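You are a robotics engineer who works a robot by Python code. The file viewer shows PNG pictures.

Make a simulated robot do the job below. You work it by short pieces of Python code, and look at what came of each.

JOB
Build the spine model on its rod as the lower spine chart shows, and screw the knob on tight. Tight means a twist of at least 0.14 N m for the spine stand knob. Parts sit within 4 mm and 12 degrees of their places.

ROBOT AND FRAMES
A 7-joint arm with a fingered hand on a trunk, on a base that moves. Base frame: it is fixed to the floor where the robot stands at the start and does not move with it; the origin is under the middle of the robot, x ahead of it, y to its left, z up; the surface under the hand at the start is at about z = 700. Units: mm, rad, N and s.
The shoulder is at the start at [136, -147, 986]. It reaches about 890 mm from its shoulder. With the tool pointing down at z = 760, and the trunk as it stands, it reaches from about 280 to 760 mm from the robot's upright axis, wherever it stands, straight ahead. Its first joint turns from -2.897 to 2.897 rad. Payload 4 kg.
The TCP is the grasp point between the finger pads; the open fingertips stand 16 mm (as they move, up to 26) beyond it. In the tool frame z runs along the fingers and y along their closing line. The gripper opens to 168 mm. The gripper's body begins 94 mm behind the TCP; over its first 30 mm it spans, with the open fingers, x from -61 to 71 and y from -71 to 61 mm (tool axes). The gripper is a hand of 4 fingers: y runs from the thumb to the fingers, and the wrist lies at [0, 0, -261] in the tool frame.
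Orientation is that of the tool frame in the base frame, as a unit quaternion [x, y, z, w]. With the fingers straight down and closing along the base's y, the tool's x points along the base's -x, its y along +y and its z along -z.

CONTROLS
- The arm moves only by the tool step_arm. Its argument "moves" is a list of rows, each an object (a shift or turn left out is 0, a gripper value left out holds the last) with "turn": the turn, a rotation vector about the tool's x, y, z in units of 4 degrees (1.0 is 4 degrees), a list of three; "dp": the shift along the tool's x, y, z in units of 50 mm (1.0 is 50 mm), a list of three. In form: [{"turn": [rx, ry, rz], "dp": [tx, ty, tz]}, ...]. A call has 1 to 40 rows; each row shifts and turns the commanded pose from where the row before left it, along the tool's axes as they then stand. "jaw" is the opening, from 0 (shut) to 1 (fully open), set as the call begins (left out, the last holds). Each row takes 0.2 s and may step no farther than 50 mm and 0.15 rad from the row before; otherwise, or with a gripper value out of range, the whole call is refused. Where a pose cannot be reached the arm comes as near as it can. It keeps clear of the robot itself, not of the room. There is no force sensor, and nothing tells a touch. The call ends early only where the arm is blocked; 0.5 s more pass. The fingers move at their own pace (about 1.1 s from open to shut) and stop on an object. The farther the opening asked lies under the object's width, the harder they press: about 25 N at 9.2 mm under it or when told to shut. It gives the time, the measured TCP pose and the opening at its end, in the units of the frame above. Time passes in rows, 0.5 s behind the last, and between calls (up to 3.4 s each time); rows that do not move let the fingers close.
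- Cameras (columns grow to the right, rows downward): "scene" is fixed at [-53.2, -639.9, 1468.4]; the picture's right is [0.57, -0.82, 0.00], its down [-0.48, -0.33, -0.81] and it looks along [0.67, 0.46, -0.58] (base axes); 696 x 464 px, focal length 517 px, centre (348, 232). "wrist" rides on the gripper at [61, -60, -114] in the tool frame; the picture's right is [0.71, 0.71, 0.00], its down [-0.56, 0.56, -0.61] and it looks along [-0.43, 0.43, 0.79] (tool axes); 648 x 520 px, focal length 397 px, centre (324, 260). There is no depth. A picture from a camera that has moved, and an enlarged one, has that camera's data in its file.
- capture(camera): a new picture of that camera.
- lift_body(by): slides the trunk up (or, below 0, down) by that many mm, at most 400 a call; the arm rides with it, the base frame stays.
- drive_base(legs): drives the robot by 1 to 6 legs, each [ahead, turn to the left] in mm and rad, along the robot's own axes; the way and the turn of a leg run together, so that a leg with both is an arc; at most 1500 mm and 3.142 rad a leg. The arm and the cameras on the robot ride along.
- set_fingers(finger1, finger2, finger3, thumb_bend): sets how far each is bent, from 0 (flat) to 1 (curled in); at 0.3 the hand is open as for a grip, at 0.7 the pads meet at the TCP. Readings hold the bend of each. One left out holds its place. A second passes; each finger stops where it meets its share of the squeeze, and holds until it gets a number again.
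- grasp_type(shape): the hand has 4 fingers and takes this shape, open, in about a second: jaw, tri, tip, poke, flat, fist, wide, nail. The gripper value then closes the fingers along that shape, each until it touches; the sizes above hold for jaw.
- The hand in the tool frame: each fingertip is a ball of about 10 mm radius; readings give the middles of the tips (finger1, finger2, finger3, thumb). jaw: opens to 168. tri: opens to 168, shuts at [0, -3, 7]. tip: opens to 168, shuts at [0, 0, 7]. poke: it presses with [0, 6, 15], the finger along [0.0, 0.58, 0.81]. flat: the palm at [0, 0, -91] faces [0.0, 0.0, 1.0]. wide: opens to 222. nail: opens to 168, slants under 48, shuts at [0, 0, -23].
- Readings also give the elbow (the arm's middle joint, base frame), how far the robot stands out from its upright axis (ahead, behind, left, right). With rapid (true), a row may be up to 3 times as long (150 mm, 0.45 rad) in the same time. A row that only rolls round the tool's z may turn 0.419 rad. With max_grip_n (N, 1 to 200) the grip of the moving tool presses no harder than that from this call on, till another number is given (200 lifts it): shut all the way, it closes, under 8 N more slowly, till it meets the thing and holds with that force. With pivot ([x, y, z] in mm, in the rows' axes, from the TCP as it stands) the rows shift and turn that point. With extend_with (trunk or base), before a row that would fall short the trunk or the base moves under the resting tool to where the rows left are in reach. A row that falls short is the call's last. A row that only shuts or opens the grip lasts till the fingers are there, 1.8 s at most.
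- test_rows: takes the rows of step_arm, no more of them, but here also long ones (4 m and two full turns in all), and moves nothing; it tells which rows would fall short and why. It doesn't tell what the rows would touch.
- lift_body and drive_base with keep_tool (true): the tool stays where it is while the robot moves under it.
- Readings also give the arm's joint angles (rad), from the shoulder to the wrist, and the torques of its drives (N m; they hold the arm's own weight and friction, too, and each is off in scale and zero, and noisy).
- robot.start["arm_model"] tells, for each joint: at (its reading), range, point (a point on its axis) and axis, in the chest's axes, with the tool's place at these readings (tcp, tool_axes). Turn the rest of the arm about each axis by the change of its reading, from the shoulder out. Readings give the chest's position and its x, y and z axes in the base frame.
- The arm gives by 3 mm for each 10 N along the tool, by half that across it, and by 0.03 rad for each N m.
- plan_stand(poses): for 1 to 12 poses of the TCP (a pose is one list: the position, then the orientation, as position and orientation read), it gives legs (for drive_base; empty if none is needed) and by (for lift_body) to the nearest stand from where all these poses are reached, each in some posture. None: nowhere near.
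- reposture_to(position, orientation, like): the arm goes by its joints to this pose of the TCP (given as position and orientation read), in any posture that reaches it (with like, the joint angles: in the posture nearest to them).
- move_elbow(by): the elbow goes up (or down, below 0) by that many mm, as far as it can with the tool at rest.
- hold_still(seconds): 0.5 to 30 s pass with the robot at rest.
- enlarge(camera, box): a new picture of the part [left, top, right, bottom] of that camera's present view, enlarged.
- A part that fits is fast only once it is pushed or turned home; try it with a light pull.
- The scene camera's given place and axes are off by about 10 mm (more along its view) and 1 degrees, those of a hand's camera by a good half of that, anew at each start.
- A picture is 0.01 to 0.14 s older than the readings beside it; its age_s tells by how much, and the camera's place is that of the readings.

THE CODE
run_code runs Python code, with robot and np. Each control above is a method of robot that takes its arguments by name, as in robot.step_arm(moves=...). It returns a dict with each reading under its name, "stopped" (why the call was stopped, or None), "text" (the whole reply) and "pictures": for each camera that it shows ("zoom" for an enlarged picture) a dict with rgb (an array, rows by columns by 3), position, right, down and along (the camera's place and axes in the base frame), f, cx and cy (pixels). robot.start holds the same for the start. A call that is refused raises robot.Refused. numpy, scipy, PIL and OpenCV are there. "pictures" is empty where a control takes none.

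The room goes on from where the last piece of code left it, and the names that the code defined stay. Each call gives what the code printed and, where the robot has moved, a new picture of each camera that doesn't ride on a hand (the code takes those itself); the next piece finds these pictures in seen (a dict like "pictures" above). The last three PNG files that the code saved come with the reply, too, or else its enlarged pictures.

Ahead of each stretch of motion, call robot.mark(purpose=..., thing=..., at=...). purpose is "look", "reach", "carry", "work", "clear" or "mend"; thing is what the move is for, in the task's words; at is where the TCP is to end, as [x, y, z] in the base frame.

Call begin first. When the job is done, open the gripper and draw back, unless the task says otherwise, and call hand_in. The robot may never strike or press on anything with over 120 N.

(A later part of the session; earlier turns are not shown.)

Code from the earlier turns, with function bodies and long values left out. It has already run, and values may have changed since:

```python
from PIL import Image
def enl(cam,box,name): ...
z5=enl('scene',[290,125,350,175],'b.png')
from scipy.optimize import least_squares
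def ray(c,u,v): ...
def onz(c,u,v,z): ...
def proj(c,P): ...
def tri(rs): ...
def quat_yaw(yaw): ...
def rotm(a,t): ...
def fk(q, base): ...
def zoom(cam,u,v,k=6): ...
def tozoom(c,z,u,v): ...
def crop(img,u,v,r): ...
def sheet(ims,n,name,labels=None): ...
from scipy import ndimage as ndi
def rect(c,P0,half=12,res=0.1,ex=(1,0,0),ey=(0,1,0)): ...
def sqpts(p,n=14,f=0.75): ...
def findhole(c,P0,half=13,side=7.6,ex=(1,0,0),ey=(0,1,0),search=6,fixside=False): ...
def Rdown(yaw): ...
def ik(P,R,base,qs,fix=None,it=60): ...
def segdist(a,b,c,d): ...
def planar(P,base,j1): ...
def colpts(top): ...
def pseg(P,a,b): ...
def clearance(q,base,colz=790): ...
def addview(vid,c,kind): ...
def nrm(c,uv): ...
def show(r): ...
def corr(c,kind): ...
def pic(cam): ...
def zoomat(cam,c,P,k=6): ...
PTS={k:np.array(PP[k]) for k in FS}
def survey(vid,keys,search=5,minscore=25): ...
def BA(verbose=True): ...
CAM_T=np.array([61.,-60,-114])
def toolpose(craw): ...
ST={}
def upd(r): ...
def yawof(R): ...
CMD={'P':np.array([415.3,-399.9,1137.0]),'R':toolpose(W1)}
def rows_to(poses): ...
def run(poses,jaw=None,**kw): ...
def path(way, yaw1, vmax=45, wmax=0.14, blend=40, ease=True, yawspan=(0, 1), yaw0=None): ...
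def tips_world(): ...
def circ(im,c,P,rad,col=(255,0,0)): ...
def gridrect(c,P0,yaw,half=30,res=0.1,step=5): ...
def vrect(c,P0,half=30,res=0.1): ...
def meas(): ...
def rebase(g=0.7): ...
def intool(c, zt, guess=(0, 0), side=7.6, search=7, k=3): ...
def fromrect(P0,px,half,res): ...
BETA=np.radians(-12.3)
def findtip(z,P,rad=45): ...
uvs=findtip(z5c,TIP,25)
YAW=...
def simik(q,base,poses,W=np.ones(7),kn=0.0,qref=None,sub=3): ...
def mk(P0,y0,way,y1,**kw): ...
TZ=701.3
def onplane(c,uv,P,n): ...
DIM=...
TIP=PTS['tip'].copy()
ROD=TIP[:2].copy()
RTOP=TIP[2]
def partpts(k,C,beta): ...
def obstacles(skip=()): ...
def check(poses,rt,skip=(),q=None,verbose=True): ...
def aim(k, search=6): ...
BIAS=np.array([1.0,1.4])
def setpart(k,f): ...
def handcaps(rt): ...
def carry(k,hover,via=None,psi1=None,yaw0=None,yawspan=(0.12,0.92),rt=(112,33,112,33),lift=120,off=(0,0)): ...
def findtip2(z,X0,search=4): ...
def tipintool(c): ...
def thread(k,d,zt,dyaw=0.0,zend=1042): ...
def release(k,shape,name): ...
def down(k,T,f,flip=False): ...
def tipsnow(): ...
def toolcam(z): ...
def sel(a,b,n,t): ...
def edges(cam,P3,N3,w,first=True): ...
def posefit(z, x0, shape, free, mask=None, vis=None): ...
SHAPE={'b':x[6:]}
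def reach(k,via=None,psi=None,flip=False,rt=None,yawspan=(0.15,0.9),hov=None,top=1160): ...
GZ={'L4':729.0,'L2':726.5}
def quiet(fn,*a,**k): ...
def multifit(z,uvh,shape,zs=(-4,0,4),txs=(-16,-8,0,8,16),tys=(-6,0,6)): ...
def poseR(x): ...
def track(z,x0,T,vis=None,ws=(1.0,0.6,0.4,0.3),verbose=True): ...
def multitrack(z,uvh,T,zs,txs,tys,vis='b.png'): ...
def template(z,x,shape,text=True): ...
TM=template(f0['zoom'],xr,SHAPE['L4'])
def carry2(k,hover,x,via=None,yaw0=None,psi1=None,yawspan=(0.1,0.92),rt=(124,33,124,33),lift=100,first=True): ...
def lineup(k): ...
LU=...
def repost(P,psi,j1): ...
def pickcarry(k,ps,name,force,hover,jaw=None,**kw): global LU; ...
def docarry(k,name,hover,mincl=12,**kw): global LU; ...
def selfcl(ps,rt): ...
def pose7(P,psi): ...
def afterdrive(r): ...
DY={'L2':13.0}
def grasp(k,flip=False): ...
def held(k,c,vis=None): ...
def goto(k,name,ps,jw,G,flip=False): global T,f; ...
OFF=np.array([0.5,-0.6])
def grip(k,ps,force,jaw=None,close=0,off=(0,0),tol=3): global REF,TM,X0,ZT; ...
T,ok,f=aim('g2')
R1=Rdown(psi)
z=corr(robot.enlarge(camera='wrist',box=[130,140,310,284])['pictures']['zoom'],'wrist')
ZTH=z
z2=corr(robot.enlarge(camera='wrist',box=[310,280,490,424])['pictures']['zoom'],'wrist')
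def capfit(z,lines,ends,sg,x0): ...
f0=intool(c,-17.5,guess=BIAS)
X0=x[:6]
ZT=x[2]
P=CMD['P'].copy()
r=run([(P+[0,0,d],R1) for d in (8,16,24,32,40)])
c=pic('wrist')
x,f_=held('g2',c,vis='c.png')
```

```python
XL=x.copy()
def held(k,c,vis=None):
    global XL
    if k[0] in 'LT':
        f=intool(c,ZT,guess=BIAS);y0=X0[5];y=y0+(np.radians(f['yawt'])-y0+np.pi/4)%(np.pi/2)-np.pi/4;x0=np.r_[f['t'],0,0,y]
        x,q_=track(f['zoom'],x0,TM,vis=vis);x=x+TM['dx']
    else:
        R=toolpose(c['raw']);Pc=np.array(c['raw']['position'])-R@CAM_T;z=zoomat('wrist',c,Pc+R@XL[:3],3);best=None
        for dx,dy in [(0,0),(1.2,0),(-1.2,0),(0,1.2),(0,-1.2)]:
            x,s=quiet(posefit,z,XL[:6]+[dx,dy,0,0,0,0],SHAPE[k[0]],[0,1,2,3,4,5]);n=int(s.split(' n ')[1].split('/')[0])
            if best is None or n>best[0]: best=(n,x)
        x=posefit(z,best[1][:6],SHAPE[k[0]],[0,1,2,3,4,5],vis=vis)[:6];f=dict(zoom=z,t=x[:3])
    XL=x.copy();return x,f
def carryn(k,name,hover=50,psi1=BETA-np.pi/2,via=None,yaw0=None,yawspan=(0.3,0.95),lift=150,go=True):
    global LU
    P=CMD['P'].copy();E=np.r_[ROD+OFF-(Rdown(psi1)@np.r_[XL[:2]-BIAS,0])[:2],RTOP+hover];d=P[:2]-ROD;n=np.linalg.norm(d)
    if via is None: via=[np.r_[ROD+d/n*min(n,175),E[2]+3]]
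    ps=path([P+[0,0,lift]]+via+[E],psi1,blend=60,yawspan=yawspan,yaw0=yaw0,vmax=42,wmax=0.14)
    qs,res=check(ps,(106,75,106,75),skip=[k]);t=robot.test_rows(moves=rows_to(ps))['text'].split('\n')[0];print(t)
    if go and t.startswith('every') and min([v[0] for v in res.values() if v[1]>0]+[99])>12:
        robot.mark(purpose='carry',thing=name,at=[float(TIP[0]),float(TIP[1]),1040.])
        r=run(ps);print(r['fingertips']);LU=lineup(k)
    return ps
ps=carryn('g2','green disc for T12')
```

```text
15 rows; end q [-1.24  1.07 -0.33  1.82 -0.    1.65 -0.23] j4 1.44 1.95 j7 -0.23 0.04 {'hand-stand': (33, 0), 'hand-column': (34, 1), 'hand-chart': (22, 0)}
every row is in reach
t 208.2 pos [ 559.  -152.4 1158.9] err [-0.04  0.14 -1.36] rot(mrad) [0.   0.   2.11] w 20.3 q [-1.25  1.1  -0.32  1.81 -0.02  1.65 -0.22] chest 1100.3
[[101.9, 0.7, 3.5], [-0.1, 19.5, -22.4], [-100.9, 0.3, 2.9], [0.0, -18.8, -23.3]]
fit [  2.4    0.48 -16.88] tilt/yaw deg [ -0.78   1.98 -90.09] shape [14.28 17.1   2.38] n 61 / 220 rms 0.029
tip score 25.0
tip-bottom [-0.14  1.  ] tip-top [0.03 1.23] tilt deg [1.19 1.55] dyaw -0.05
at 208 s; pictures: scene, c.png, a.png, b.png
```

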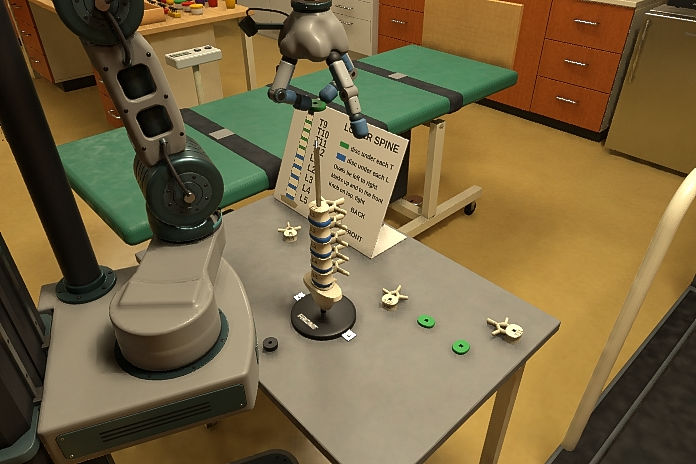

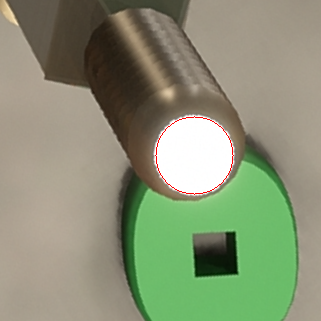

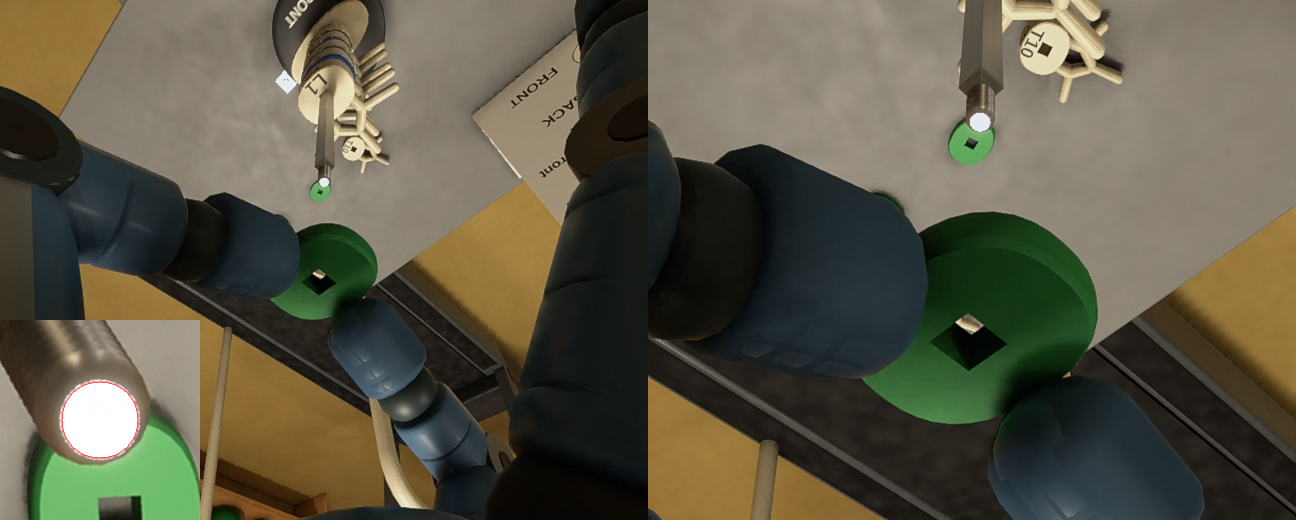

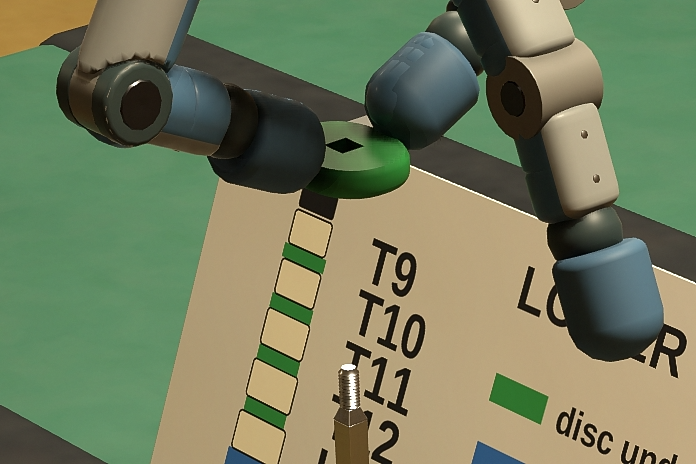

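```python
def tricheck(uvs_hole=None):
    c=pic('wrist');R=toolpose(c['raw']);Pc=np.array(c['raw']['position'])-R@CAM_T;top=Pc+R@LU['x'][:3]
    S=pic('scene');zs=zoomat('scene',S,top-[0,0,25],6);X,z,uv=tipintool(c);Image.fromarray(zs['rgb']).save('b.png')
    u0,v0=proj(zs,top);L=zs['rgb'].astype(float).max(2)
    if uvs_hole is not None: u0,v0=uvs_hole
    Y,Xx=np.mgrid[:L.shape[0],:L.shape[1]];win=(abs(Xx-u0)<26)&(abs(Y-v0)<13);thr=(np.percentile(L[win],10)+np.percentile(L[win],75))/2
    lab,n=ndi.label((L<thr)&win);i=lab[int(v0),int(u0)] or (np.argmax(ndi.sum(win,lab,range(1,n+1)))+1);cy,cx=ndi.center_of_mass(lab==i)
    Hh,e=tri([ray(zs,cx+.5,cy+.5),ray(LU['f']['zoom'],*proj(LU['f']['zoom'],top))]);Tt,e2=tri([ray(z,*uv),ray(corr(z5,'scene'),*uvs)])
    print('scene hole px',round(cx+.5,1),round(cy+.5,1),(lab==i).sum(),'tri tip-top',(Tt-Hh)[:2],'wrist',(X-top)[:2],np.round(e,2),np.round(e2,2),'dz',round(Hh[2]-top[2],2),round(Tt[2]-X[2],2))
    return (Tt-Hh)[:2],(X-top)[:2]
a,b=tricheck((344,145))
if np.linalg.norm(a-b)<1.5: r=thread('g2',(a+b)/2+(LU['d']-b),LU['x'][2],zend=1040)
```

```text
tip score 25.3
scene hole px 336.9 145.7 469 tri tip-top [0.78 0.42] wrist [0.03 1.23] [1.19 1.19] [0.54 0.54] dz 0.35 0.27
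t 210.7 pos [ 559.1 -151.7 1041.3] err [-0.17  0.25 -0.18] rot(mrad) [-2.51  3.12  2.11] w 20.7 q [-1.27  1.11 -0.3   2.21  0.01  1.24 -0.24] chest 1100.3
torques [-0.24, 0.31, -4.3, -6.19, -0.05, -0.23, 0.03] tips [[101.9, 0.7, 3.5], [0.4, 19.8, -23.8], [-100.9, 0.3, 2.9], [-0.2, -19.9, -23.3]]
at 211 s; pictures: scene, c.png, a.png, b.png
```

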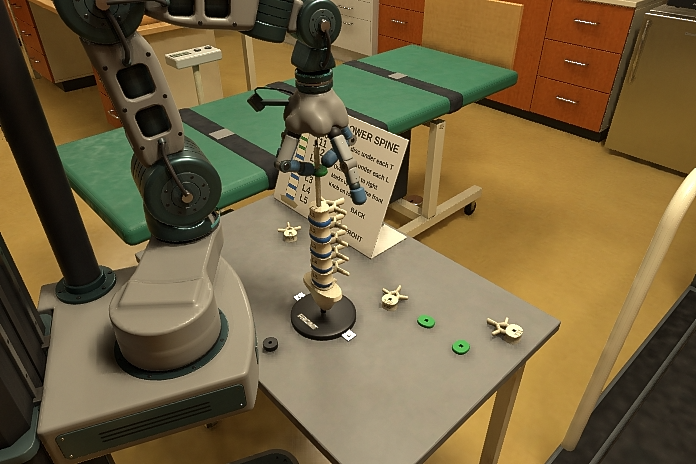

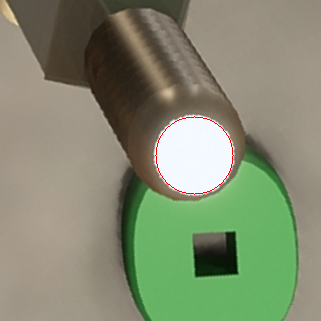

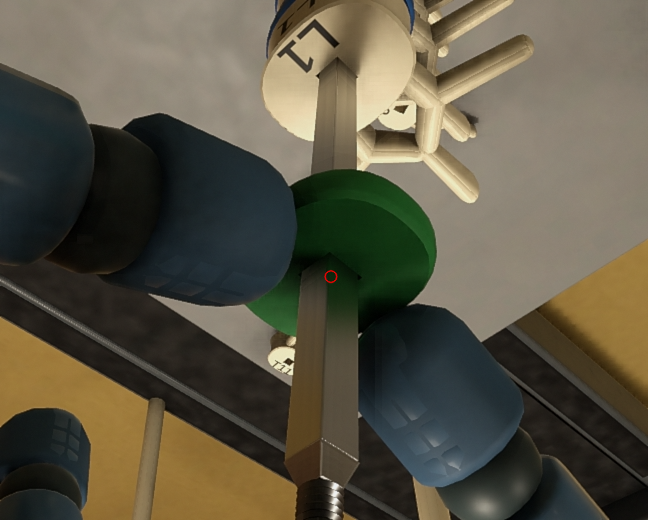

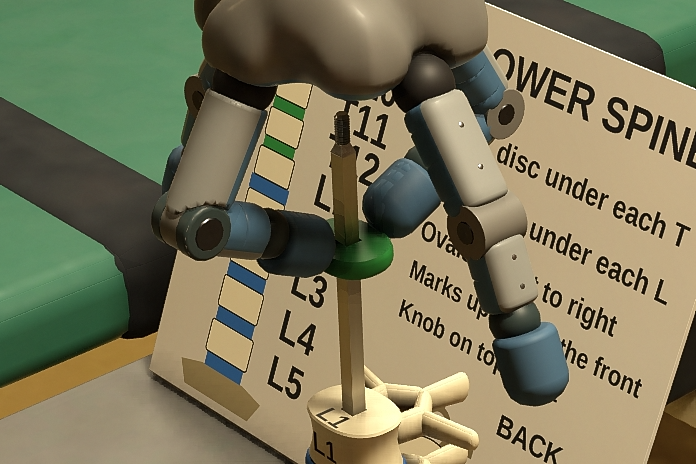

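```python
release('g2','tip','green disc for T12');Image.open('a.png').save('rel.png');print(tipsnow())
G,psi=grasp('T12');rebase(0.5);P=CMD['P'];jw=(DIM['T12'][0]+17)/168
up=path([[P[0],P[1],1170]],np.radians(-90),vmax=47,yawspan=(0.4,1));qu=simik(ST['q'],ST['base'],up)[-1]
for j1 in (-0.4,-0.1,0.2):
    Pm=np.array([G[0]+15,G[1]+0,1150.]);ql,e=planar(Pm,ST['base'],j1);ql,e=ik(Pm,Rdown(psi),ST['base'],ql,fix=0)
    print(ql,e);L=np.array([fk(qu+(ql-qu)*s,ST['base'])[2] for s in np.linspace(0,1,7)]);print(L.round(0).tolist())
    sv=dict(CMD);CMD['P']=Pm;CMD['R']=Rdown(psi);ps=path([[G[0],G[1],900],G],psi);CMD.update(sv)
    check(ps,[124,38,124,38],skip=['T12'],q=ql)
print(robot.plan_stand(poses=[pose7(np.r_[G[:2],z],np.degrees(psi)) for z in (720,780,850,950,1050)])['text'])
```

```text
stack top 992.4950687599223 tips [[122.5, -1.0, -12.0], [-0.1, 87.3, 7.7], [-123.8, 0.0, -11.1], [-0.2, -91.2, 7.3]]
[[122.4, -0.1, -12.2], [-1.0, 87.0, 8.0], [-123.2, -0.3, -10.4], [0.2, -92.3, 7.4]]
[-0.4  -1.48 -0.17  1.7   0.    1.61  0.22] 0.043130148838798364
[[559.0, -152.0, 1170.0], [596.0, -111.0, 1167.0], [613.0, -64.0, 1164.0], [607.0, -16.0, 1161.0], [579.0, 27.0, 1158.0], [528.0, 60.0, 1154.0], [459.0, 79.0, 1150.0]]
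11 rows; end q [-0.35 -1.58  0.78  2.24  0.    0.12  0.27] j4 1.78 2.32 j7 0.23 0.27 {}
[-0.1  -1.77  0.02  1.5   0.    1.62  0.21] 0.013553488611881995
[[559.0, -152.0, 1170.0], [608.0, -120.0, 1169.0], [634.0, -79.0, 1167.0], [633.0, -32.0, 1164.0], [603.0, 14.0, 1160.0], [545.0, 53.0, 1156.0], [459.0, 79.0, 1150.0]]
11 rows; end q [ 0.03 -1.92  0.86  1.98  0.    0.3   0.24] j4 1.58 2.05 j7 0.21 0.24 {}
[ 0.2  -2.02  0.22  1.26 -0.    1.66  0.17] 0.009500694510382334
[[559.0, -152.0, 1170.0], [618.0, -131.0, 1172.0], [653.0, -97.0, 1172.0], [657.0, -54.0, 1170.0], [626.0, -5.0, 1166.0], [560.0, 41.0, 1159.0], [459.0, 79.0, 1150.0]]
11 rows; end q [ 0.4  -2.22  0.96  1.71  0.    0.47  0.16] j4 1.33 1.78 j7 0.15 0.17 {}
legs: [[0.0, -1.571], [75.0, 0.0], [0.0, 1.571]]
by: 0.0
at 212 s; pictures: scene, a.png, rel.png
```

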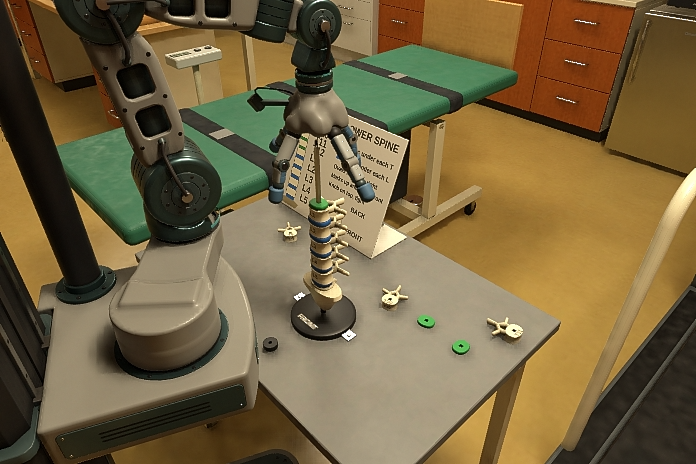

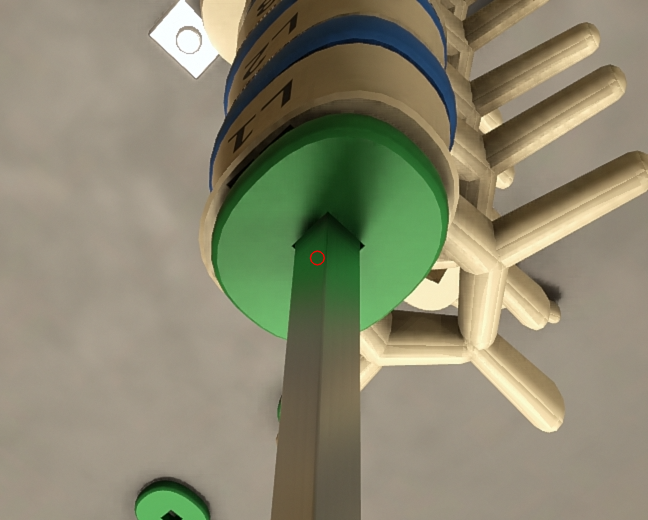

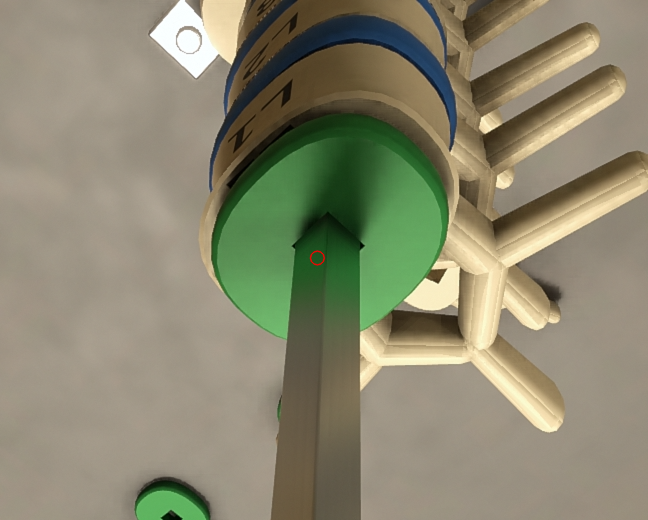

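```python
for z in (720,780,820,850,880,920,950,1000,1050):
    print(z,[robot.plan_stand(poses=[pose7(np.r_[G[:2]+o,z],np.degrees(psi))])['legs']==[] for o in ([0,0],[15,10],[30,20],[50,30])])
S=pic('scene')
for uv in [(258,327),(257,385),(225,248),(45,288),(45,440)]: print(uv,[onz(S,*uv,z)[:2].round(0).tolist() for z in (880,910,940)])
```

```text
720 [False, False, True, True]
780 [True, True, True, True]
820 [True, True, True, True]
850 [True, True, True, True]
880 [True, True, True, True]
920 [True, True, True, True]
950 [True, True, True, True]
1000 [True, True, True, True]
1050 [True, True, True, True]
(258, 327) [[335.0, -194.0], [315.0, -217.0], [294.0, -240.0]]
(257, 385) [[249.0, -272.0], [234.0, -291.0], [218.0, -310.0]]
(225, 248) [[455.0, 6.0], [429.0, -27.0], [403.0, -60.0]]
(45, 288) [[191.0, 181.0], [178.0, 139.0], [165.0, 98.0]]
(45, 440) [[29.0, -107.0], [24.0, -135.0], [19.0, -162.0]]
at 212 s; pictures: scene
```

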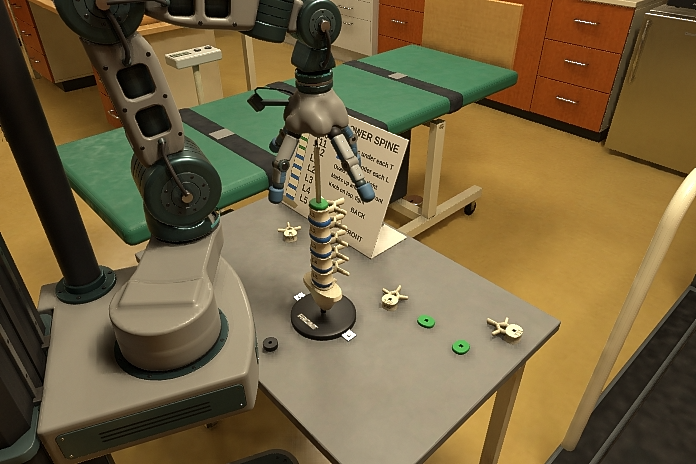

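```python
for dy in (0,-8,-13,-20,13,180):
    print(dy,[robot.plan_stand(poses=[pose7(np.r_[G[:2],z],np.degrees(psi)+dy)])['legs']==[] for z in (720,735,750,765,800)])
z=corr(robot.enlarge(camera='scene',box=[30,200,290,464])['pictures']['zoom'],'scene');Image.fromarray(z['rgb']).save('a.png')
print(ST['r']['text'])
```

```text
0 [False, False, False, True, True]
-8 [False, False, False, True, True]
-13 [False, False, False, True, True]
-20 [False, False, False, True, True]
13 [False, False, False, True, True]
180 [False, False, False, False, True]
time: 211.6
position: [559.2, -151.7, 1041.2]
orientation: [0.778, 0.628, -0.002, 0.0]
grip_width: 164.1
shape: tip
bend: [0.05, 0.33, 0.06, 0.31]
fingertips: [[122.5, -1.0, -12.0], [-0.1, 87.3, 7.7], [-123.8, 0.0, -11.1], [-0.2, -91.2, 7.3]]
joint angles: [-1.269, 1.108, -0.304, 2.211, 0.009, 1.236, -0.243]
joint torques: [-0.05, 0.27, -4.48, -6.32, 0.03, 0.07, -0.01]
elbow: [307.1, -29.9, 1363.1]
trunk travel left (down, up): [-586.0, 4.0]
robot x, y, heading: [164.8, -116.3, -0.611]
stands out: [438.0, 255.0, 325.0, 267.0]
chest position: [165.1, -114.3, 1100.3]
chest axes: [[0.8204, -0.5718, 0.0], [0.5718, 0.8204, -0.0002], [0.0001, 0.0001, 1.0]]
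at 212 s; pictures: scene, a.png
```

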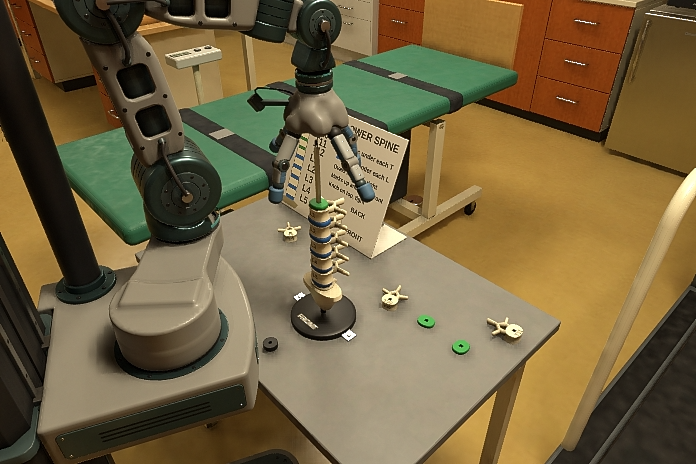

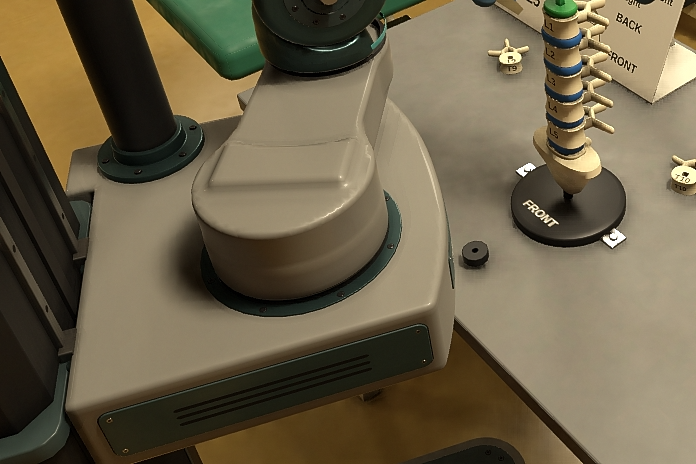

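```python
for zz in (920,940,960): print(zz,onz(z,302,240,zz)[:2],onz(z,388,105,zz)[:2])
r=run(up,jaw=jw)
robot.mark(purpose='reach',thing='vertebra T12',at=[float(v) for v in G])
r=repost([G[0]+15,G[1]+5,1150],psi,-0.15)
ps=path([[G[0]+4,G[1]+3,900],[G[0],G[1],G[2]+50]],psi,vmax=47)
full=ps+[(G,Rdown(psi))];qs,res=check(full,[124,38,124,38],skip=['T12']);print(robot.test_rows(moves=rows_to(full))['text'],selfcl(full,[124,38,124,38]))
```

```text
920 [ 221.08 -133.71] [391.63 -57.17]
940 [ 210.74 -152.33] [375.2  -78.51]
960 [ 200.39 -170.94] [358.77 -99.86]
t 213.0 pos [ 561.3 -153.2 1171.7] err [ 2.41 -1.2   1.7 ] rot(mrad) [-1.41 -4.24 -2.83] w 81.4 q [-1.22  1.05 -0.32  1.77  0.01  1.69 -0.44] chest 1100.1
t 217.7 None [ 460.3   83.4 1150. ] [-0.34 -1.54 -0.12  1.66 -0.01  1.6   0.23] wanted [-0.15 -1.73  0.01  1.52  0.    1.62  0.22] chest 1100.0 yaw -30.2689500441106
 off [ 0.89 -0.64 -0.07] [-0.81 -1.02 -1.36]
10 rows; end q [-0.26 -1.67  0.8   2.18  0.    0.17  0.27] j4 1.73 2.25 j7 0.23 0.27 {}
every row is in reach
fingertips at the last pose, as now bent (base frame): [[337.0, 141.0, 733.0], [463.0, 110.0, 713.0], [552.0, 16.0, 734.0], [426.0, 47.0, 713.0]] 142
at 218 s; pictures: scene
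```

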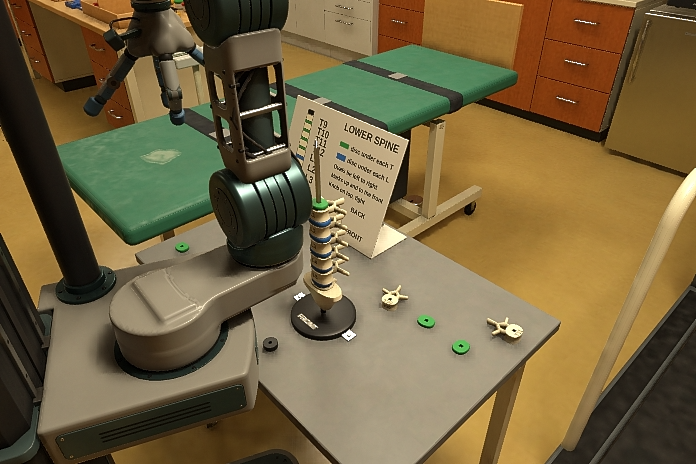

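```python
pd=goto('T12','vertebra T12',ps,jw,G);Image.open('a.png').save('hover.png')
if np.linalg.norm(T[:2]-G[:2])<6: pickcarry('T12',pd,'vertebra T12',15,78,off=OFF,via=[[470,20,1191]],lift=250)
```

```text
t 220.0 pos [444.6  78.8 768.6] err [ 0.12  0.18 -1.9 ] rot(mrad) [-3.86  1.04  1.25] w 55.1 q [-0.25 -1.67  0.61  2.24  0.    0.29  0.27] chest 1099.8
hole in tool [-0.81  0.19 44.29] side 7.65 yaw -7.2 rms 0.01 sc 133
aim T12 [445.44  76.67 721.72] vs plan [444.48  78.62 720.5 ] ok True
4 rows; end q [-0.26 -1.66  0.79  2.19  0.    0.16  0.14] j4 2.19 2.23 j7 0.14 0.14 {}
every row is in reach
t 221.3 pos [446.5  76.6 721. ] err [ 1.06 -0.07 -0.72] rot(mrad) [-1.96  0.4  -6.38] w 55.1 q [-0.26 -1.66  0.79  2.19  0.    0.16  0.14] chest 1099.8
 tq [0.27, 0.33, -12.14, -1.97, -0.01, -0.05, 0.02] [[124.6, -0.7, -13.3], [-0.2, 37.2, 6.5], [-124.2, -0.4, -13.1], [0.4, -36.8, 6.9]]
hole in tool [ 0.75  1.27 -3.22] side 7.69 yaw -0.1 rms 0.01 sc 102
fit [ 0.74  1.28 -3.22] tilt/yaw deg [ 0.    0.   -0.12] shape [15.22 19.08  2.38] n 203 / 220 rms 0.041
track [ 0.89  1.13 -3.5 ] tilt/yaw deg [ 0.09  0.21 -0.17] n 210 / 221 [115, 40, 55] rms 0.025
t 222.9 pos [446.5  76.5 720.9] err [ 1.06 -0.17 -0.82] rot(mrad) [-1.96  0.4  -6.38] w 36.2 q [-0.26 -1.66  0.79  2.19  0.    0.16  0.14] chest 1099.8
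 tips [[113.7, -0.3, -4.2], [-0.5, 28.8, 5.7], [-113.0, 0.6, -4.0], [0.4, -25.0, 6.1]] tq [-0.1, 0.37, -12.28, -1.85, -0.01, 0.03, 0.0]
hole in tool [-0.22  2.34 -3.22] side 7.69 yaw -0.2 rms 0.02 sc 99
track [ 0.47  1.69 -4.44] tilt/yaw deg [ 1.11  1.13 -0.16] n 213 / 221 [115, 40, 58] rms 0.021
grip ok True [[114.5, -0.9, -5.1], [1.4, 27.2, 4.8], [-111.3, 0.6, -5.1], [0.7, -24.8, 4.9]]
16 rows; end q [ 0.15 -1.23 -0.23  1.62 -0.    1.75 -0.88] j4 1.62 2.27 j7 -0.88 0.14 {}
every row is in reach
t 226.6 pos [ 556.4 -150.6 1188. ] err [-1.8   0.09 -0.26] rot(mrad) [ 1.77 -2.2  -1.78] w 36.1 q [ 0.13 -1.21 -0.25  1.65  0.02  1.74 -0.91] chest 1099.8
[[98.6, 0.1, 4.7], [-0.5, 28.8, 5.7], [-99.7, 0.2, 5.0], [0.4, -25.0, 6.1]]
hole in tool [-0.62  2.5  -3.22] side 7.65 yaw 0.0 rms 0.03 sc 145
track [-0.04  1.95 -4.25] tilt/yaw deg [ 0.94  1.31 -0.02] n 199 / 221 [115, 40, 44] rms 0.02
tip score 17.2
tip-bottom [ 1.42 -1.44] tip-top [ 0.96 -1.55] tilt deg [-1.16 -0.26] dyaw 0.1
scene across 1.72 wrist across 1.81 tri tip-top [ 0.59 -1.77]
at 227 s; pictures: scene, c.png, a.png, b.png
```

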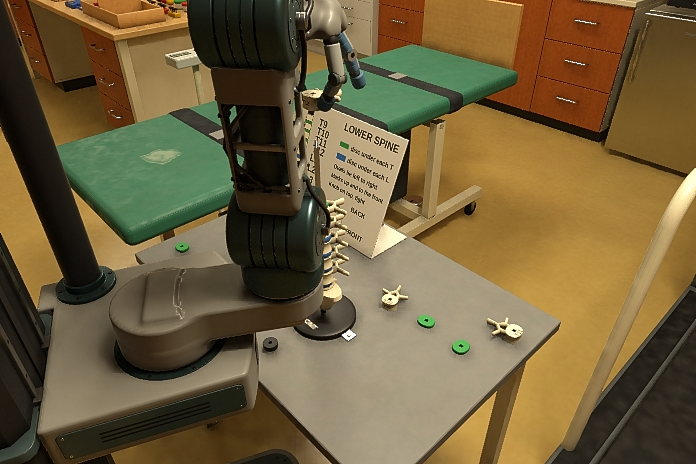

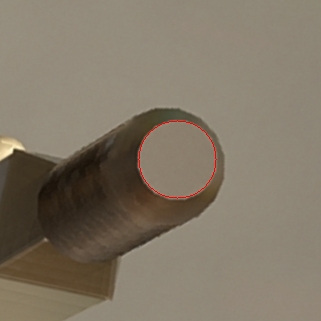

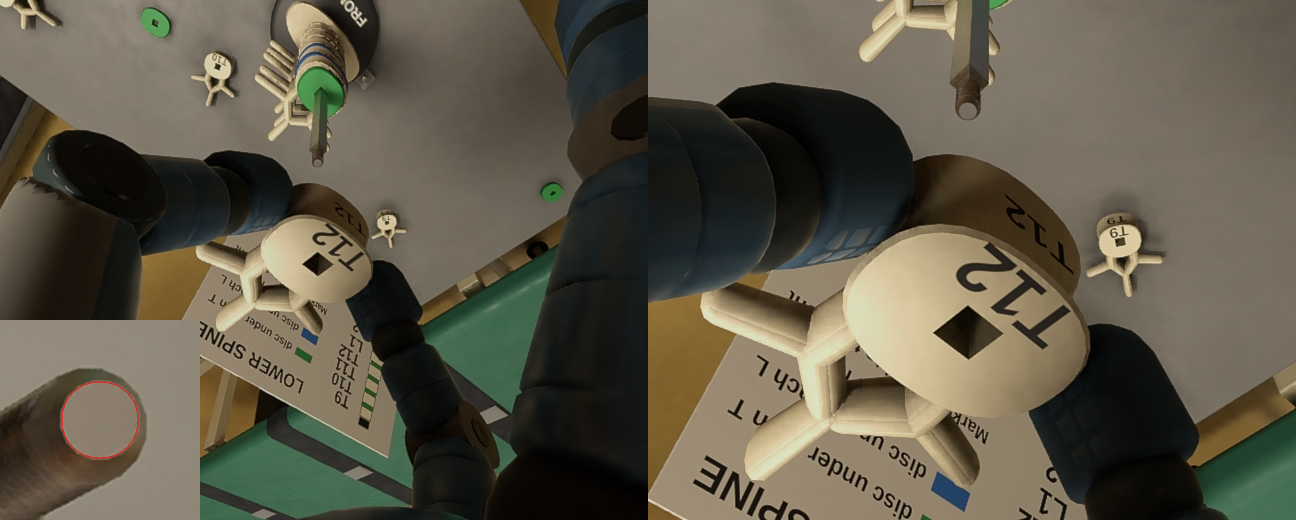

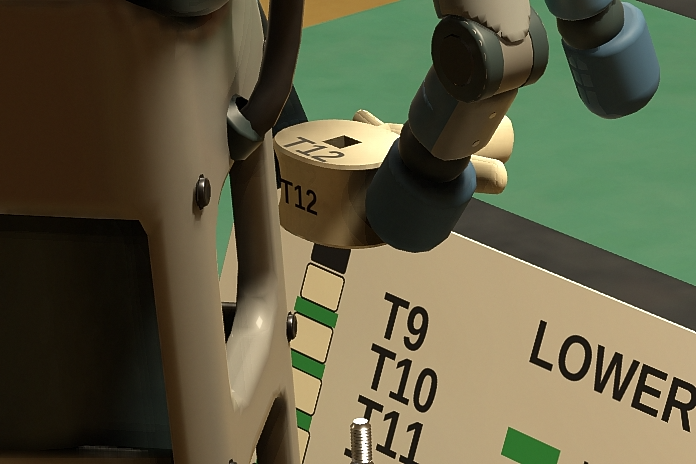

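```python
r=thread('T12',(1.05,-1.6),LU['x'][2],dyaw=LU['dy'])
```

```text
t 229.5 pos [ 558.7 -151.7 1042.9] err [-0.55  0.59  0.02] rot(mrad) [0.   0.   0.43] w 36.1 q [ 0.2  -1.28 -0.23  2.14  0.    1.23 -0.89] chest 1101.0
torques [-0.14, 1.35, -5.32, -6.9, 0.34, -0.94, 0.0] tips [[97.0, -0.1, 5.0], [0.1, 27.1, 6.1], [-97.0, -0.3, 6.0], [0.4, -25.0, 6.1]]
at 229 s; pictures: scene, a.png, b.png
```

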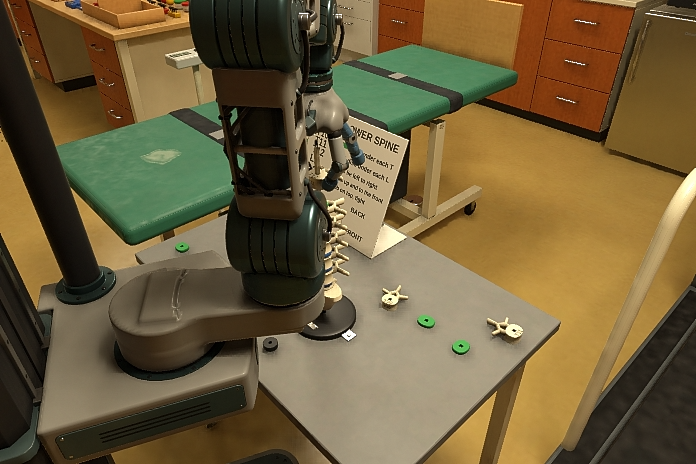

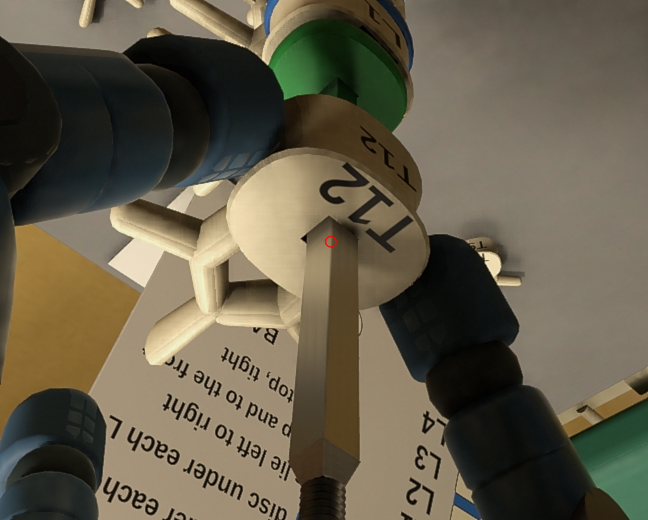

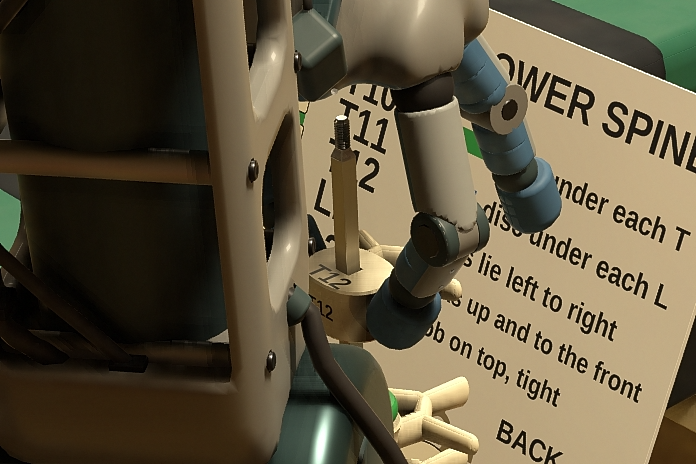

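```python
release('T12','nail','vertebra T12');Image.open('a.png').save('rel.png')
def handcaps(rt):
    C=[]
    for r_,d in zip(rt,[(1,0),(0,1),(-1,0),(0,-1)]):
        d=np.array(d+(0,),float);bs=d*46+[0,0,-92]
        if r_<0: tp=d*(-r_)+[0,0,-22];kn=d*(-r_+52)+[0,0,-54]
        else: zt=6 if r_<100 else (-13 if r_>120 else -2);tp=d*r_+[0,0,zt];kn=d*min(96,0.45*r_+49)+[0,0,-42 if r_<100 else -55]
        C+=[(tp,kn,12.3),(kn,bs,13),(bs+[0,0,-16],bs+[0,0,-25],24)]
    C+=[(np.array([30,-30,-135.]),np.array([64,-63,-122.]),18),(np.array([0,0,-135.]),np.array([0,0,-150.]),44)]
    return C
def grasp(k,flip=False):
    b=np.radians(YAW[k]+DY.get(k,0))+(np.pi if flip else 0)
    if k[0] in 'LT': return np.r_[PTS[k][:2],GZ.get(k,max(720.5,(PTS[k][2]+TZ)/2+7.5))],b
    return np.r_[PTS[k][:2],718.0 if k[0]=='b' else 693.0],b
DY['g4']=-80;rebase(0.5)
ps,res,ok,jw,G=reach('g4',rt=[126,-31,126,-31],hov=745,via=[[600,-310,1150],[640,-425,900]]);print('self',selfcl(ps,[126,-31,126,-31]))
check([(G,Rdown(grasp('g4')[1]))],[112,-21,112,-21],skip=['g4'],q=simik(ST['q'],ST['base'],ps)[-1])
```

```text
stack top 1015.3756241100898 tips [[121.4, 0.0, -11.1], [0.1, 90.7, 8.4], [-121.9, -0.4, -11.1], [-0.1, -89.8, 8.1]]
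17 rows; end q [ 0.56 -0.83  1.03  1.74  0.    0.38 -1.83] j4 1.69 2.07 j7 -1.83 -0.89 {'arm-rod': (48, 0), 'hand-rod': (13, 0), 'hand-T11': (9, 16), 'hand-g3': (18, 16)}
every row is in reach
self 80
1 rows; end q [ 0.56 -0.83  1.03  1.74  0.    0.38 -1.83] j4 1.74 1.74 j7 -1.83 -1.83 {'hand-T11': (1, 0), 'hand-g3': (23, 0)}
at 230 s; pictures: scene, a.png, rel.png
```

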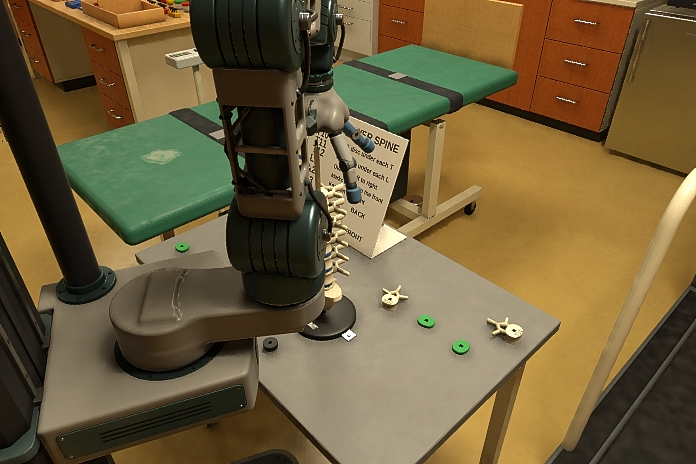

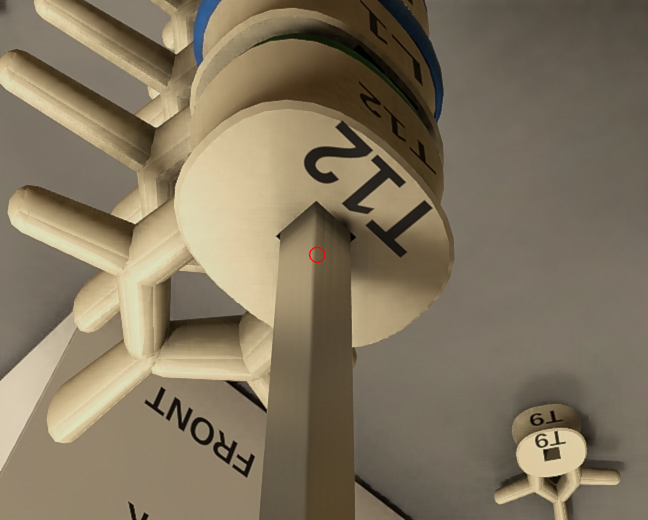

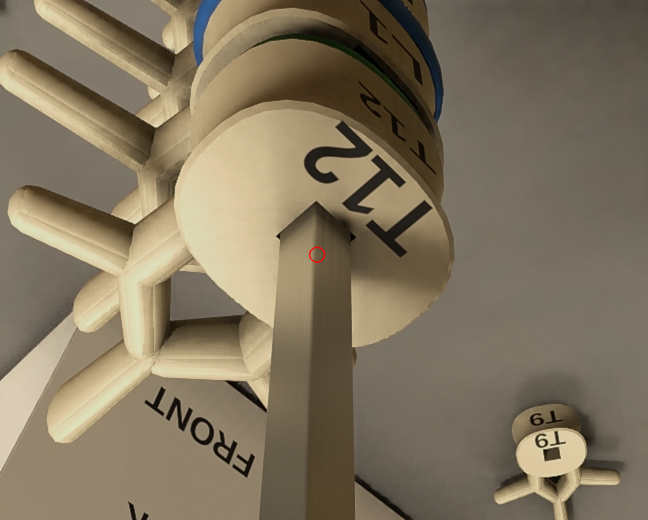

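```python
import inspect
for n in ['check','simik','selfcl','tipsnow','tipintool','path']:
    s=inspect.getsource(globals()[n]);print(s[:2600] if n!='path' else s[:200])
print({k:np.round(v,1) for k,v in PTS.items()});print({k:round(float(np.degrees(v)),1) for k,v in YAW.items()});print(SHAPE);print(ZT,X0,XL)
```

```text
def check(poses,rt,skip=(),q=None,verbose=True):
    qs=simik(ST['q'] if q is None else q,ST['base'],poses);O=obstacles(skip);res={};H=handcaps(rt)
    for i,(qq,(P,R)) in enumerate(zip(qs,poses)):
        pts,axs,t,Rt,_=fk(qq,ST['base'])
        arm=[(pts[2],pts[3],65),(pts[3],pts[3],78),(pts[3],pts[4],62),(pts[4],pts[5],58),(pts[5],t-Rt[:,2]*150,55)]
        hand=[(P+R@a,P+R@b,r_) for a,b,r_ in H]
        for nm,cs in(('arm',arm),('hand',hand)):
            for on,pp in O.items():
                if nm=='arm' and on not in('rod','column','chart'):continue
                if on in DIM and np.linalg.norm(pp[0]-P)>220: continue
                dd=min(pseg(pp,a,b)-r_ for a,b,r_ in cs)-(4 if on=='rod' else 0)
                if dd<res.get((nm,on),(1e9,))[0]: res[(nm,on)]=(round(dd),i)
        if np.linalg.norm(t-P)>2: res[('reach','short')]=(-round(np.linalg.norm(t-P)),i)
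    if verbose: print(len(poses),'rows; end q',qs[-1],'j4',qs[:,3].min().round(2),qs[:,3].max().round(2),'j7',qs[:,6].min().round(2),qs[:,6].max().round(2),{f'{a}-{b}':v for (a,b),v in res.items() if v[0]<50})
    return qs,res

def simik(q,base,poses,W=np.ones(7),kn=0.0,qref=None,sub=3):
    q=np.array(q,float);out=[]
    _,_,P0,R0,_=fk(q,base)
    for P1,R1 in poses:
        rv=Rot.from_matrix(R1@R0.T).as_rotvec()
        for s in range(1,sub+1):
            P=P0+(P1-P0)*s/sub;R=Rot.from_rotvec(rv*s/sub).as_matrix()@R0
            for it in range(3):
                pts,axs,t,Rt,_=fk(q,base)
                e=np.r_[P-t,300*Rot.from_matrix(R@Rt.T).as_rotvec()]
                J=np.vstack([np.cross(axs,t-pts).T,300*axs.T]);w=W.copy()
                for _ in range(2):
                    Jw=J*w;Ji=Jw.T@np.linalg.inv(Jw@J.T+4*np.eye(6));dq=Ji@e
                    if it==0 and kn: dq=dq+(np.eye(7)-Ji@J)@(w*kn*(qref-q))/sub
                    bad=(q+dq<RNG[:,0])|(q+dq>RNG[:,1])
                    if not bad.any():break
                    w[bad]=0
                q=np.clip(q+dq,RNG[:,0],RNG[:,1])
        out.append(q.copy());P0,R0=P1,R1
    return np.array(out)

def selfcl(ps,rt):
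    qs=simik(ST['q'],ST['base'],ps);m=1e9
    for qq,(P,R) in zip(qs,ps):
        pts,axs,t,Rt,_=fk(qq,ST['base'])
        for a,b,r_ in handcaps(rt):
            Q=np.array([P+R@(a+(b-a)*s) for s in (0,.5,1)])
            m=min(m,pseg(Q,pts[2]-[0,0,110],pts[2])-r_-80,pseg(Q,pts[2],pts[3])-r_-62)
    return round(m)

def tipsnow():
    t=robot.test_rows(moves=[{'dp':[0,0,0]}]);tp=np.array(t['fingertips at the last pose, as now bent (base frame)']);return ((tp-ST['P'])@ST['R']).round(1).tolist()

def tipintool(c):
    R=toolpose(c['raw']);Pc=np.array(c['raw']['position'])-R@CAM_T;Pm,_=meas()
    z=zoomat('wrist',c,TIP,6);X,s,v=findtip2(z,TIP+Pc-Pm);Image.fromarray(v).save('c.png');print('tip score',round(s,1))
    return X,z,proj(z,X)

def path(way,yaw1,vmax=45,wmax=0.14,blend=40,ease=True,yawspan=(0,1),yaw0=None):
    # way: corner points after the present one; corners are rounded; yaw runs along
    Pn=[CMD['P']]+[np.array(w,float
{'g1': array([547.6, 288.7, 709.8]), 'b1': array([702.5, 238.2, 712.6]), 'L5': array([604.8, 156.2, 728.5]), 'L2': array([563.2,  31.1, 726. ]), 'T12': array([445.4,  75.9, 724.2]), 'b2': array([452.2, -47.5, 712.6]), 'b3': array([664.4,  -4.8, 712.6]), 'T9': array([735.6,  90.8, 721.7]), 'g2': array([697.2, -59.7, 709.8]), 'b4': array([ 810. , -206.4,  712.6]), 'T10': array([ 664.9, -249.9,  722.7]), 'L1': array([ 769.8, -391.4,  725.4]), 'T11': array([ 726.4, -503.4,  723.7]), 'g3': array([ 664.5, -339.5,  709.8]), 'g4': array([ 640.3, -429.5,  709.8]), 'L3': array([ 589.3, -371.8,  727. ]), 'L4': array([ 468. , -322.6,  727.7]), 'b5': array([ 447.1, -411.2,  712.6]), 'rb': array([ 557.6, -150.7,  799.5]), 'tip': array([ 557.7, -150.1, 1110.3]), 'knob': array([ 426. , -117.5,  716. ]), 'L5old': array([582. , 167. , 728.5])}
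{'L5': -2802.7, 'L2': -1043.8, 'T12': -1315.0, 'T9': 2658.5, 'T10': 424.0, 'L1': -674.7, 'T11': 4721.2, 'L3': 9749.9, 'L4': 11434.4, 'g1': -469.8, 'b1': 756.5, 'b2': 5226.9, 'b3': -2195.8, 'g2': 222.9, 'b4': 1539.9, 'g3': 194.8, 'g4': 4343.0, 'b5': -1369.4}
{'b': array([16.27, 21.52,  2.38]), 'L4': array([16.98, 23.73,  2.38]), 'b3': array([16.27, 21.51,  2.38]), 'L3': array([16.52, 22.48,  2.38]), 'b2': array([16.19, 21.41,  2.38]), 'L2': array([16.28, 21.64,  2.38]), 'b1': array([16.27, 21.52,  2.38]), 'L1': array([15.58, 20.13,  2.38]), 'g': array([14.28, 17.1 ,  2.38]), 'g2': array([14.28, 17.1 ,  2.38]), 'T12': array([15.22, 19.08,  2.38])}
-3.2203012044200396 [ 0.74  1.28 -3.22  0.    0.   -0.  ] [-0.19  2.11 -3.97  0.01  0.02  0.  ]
at 230 s; pictures: none, as the robot has not moved
```

```python
for dy in (-80,-76,-72,-68):
    DY['g4']=dy
    G,psi=grasp('g4')
    for rr in (126,112,100):
        qs,res=check([(G,Rdown(psi))],[rr,-31,rr,-31],skip=['g4'],verbose=False)
        print(dy,rr,np.degrees(psi).round(1),{f'{a}-{b}':v for (a,b),v in res.items() if v[0]<50 and a!='reach'})
S=pic('scene');Image.fromarray(S['rgb']).save('a.png');z=zoomat('scene',S,PTS['g4'],3);Image.fromarray(z['rgb']).save('b.png')
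```

```text
-80 126 -4.2 {'hand-T11': (9, 0), 'hand-g3': (18, 0)}
-80 112 -4.2 {'hand-T11': (1, 0), 'hand-g3': (18, 0)}
-80 100 -4.2 {'hand-T11': (-3, 0), 'hand-g3': (18, 0)}
-76 126 -0.2 {'hand-T11': (13, 0), 'hand-g3': (19, 0)}
-76 112 -0.2 {'hand-T11': (6, 0), 'hand-g3': (19, 0)}
-76 100 -0.2 {'hand-T11': (3, 0), 'hand-g3': (19, 0)}
-72 126 3.8 {'hand-T11': (18, 0), 'hand-g3': (21, 0)}
-72 112 3.8 {'hand-T11': (13, 0), 'hand-g3': (21, 0)}
-72 100 3.8 {'hand-T11': (10, 0), 'hand-g3': (21, 0)}
-68 126 7.8 {'hand-T11': (23, 0), 'hand-g3': (24, 0)}
-68 112 7.8 {'hand-T11': (19, 0), 'hand-g3': (24, 0)}
-68 100 7.8 {'hand-T11': (16, 0), 'hand-g3': (24, 0)}
at 230 s; pictures: a.png, b.png
```

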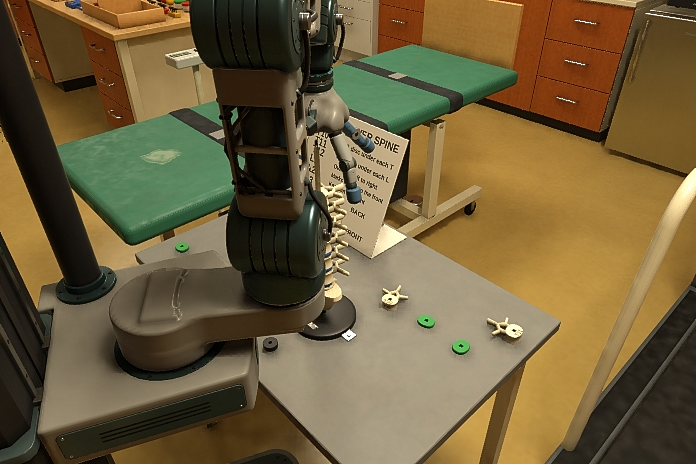

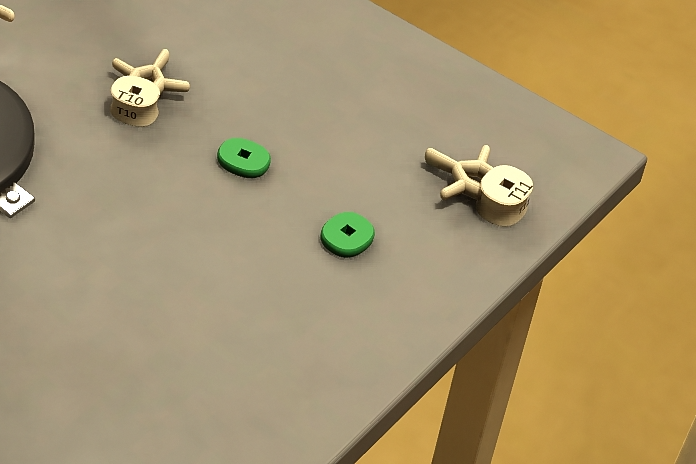

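```python
DY['g4']=-75
ps,res,ok,jw,G=reach('g4',rt=[126,-31,126,-31],hov=748,via=[[600,-310,1150],[640,-425,900]])
if ok:
    robot.mark(purpose='reach',thing='green disc',at=[float(v) for v in G])
    r=run(ps,jaw=41/168);print(r['fingertips'])
    T,okk,f=aim('g4');print(f['side'],f['rms'],f['yawt'])
    Image.fromarray(f['zoom']['rgb']).save('b.png')
```

```text
17 rows; end q [ 0.56 -0.84  1.03  1.73  0.    0.38 -1.92] j4 1.68 2.07 j7 -1.92 -0.89 {'arm-rod': (48, 0), 'hand-rod': (13, 0), 'hand-T11': (14, 16), 'hand-g3': (20, 16)}
every row is in reach
t 234.1 pos [ 638.7 -430.2  748.2] err [-1.64 -0.73  0.2 ] rot(mrad) [3.99 2.03 0.04] w 41.7 q [ 0.59 -0.87  0.85  1.8   0.    0.48 -1.92] chest 1101.4
[[124.2, -0.8, -12.9], [-0.5, 30.8, -22.5], [-124.9, -0.5, -13.7], [0.5, -30.4, -22.9]]
hole in tool [-1.62 -1.21 38.02] side 7.66 yaw 14.8 rms 0.01 sc 59
aim g4 [ 643.   -432.04  693.1 ] vs plan [ 640.34 -429.47  693.  ] ok True
7.662268241881955 0.01168594904089116 14.805611409927323
at 234 s; pictures: scene, a.png, b.png
```

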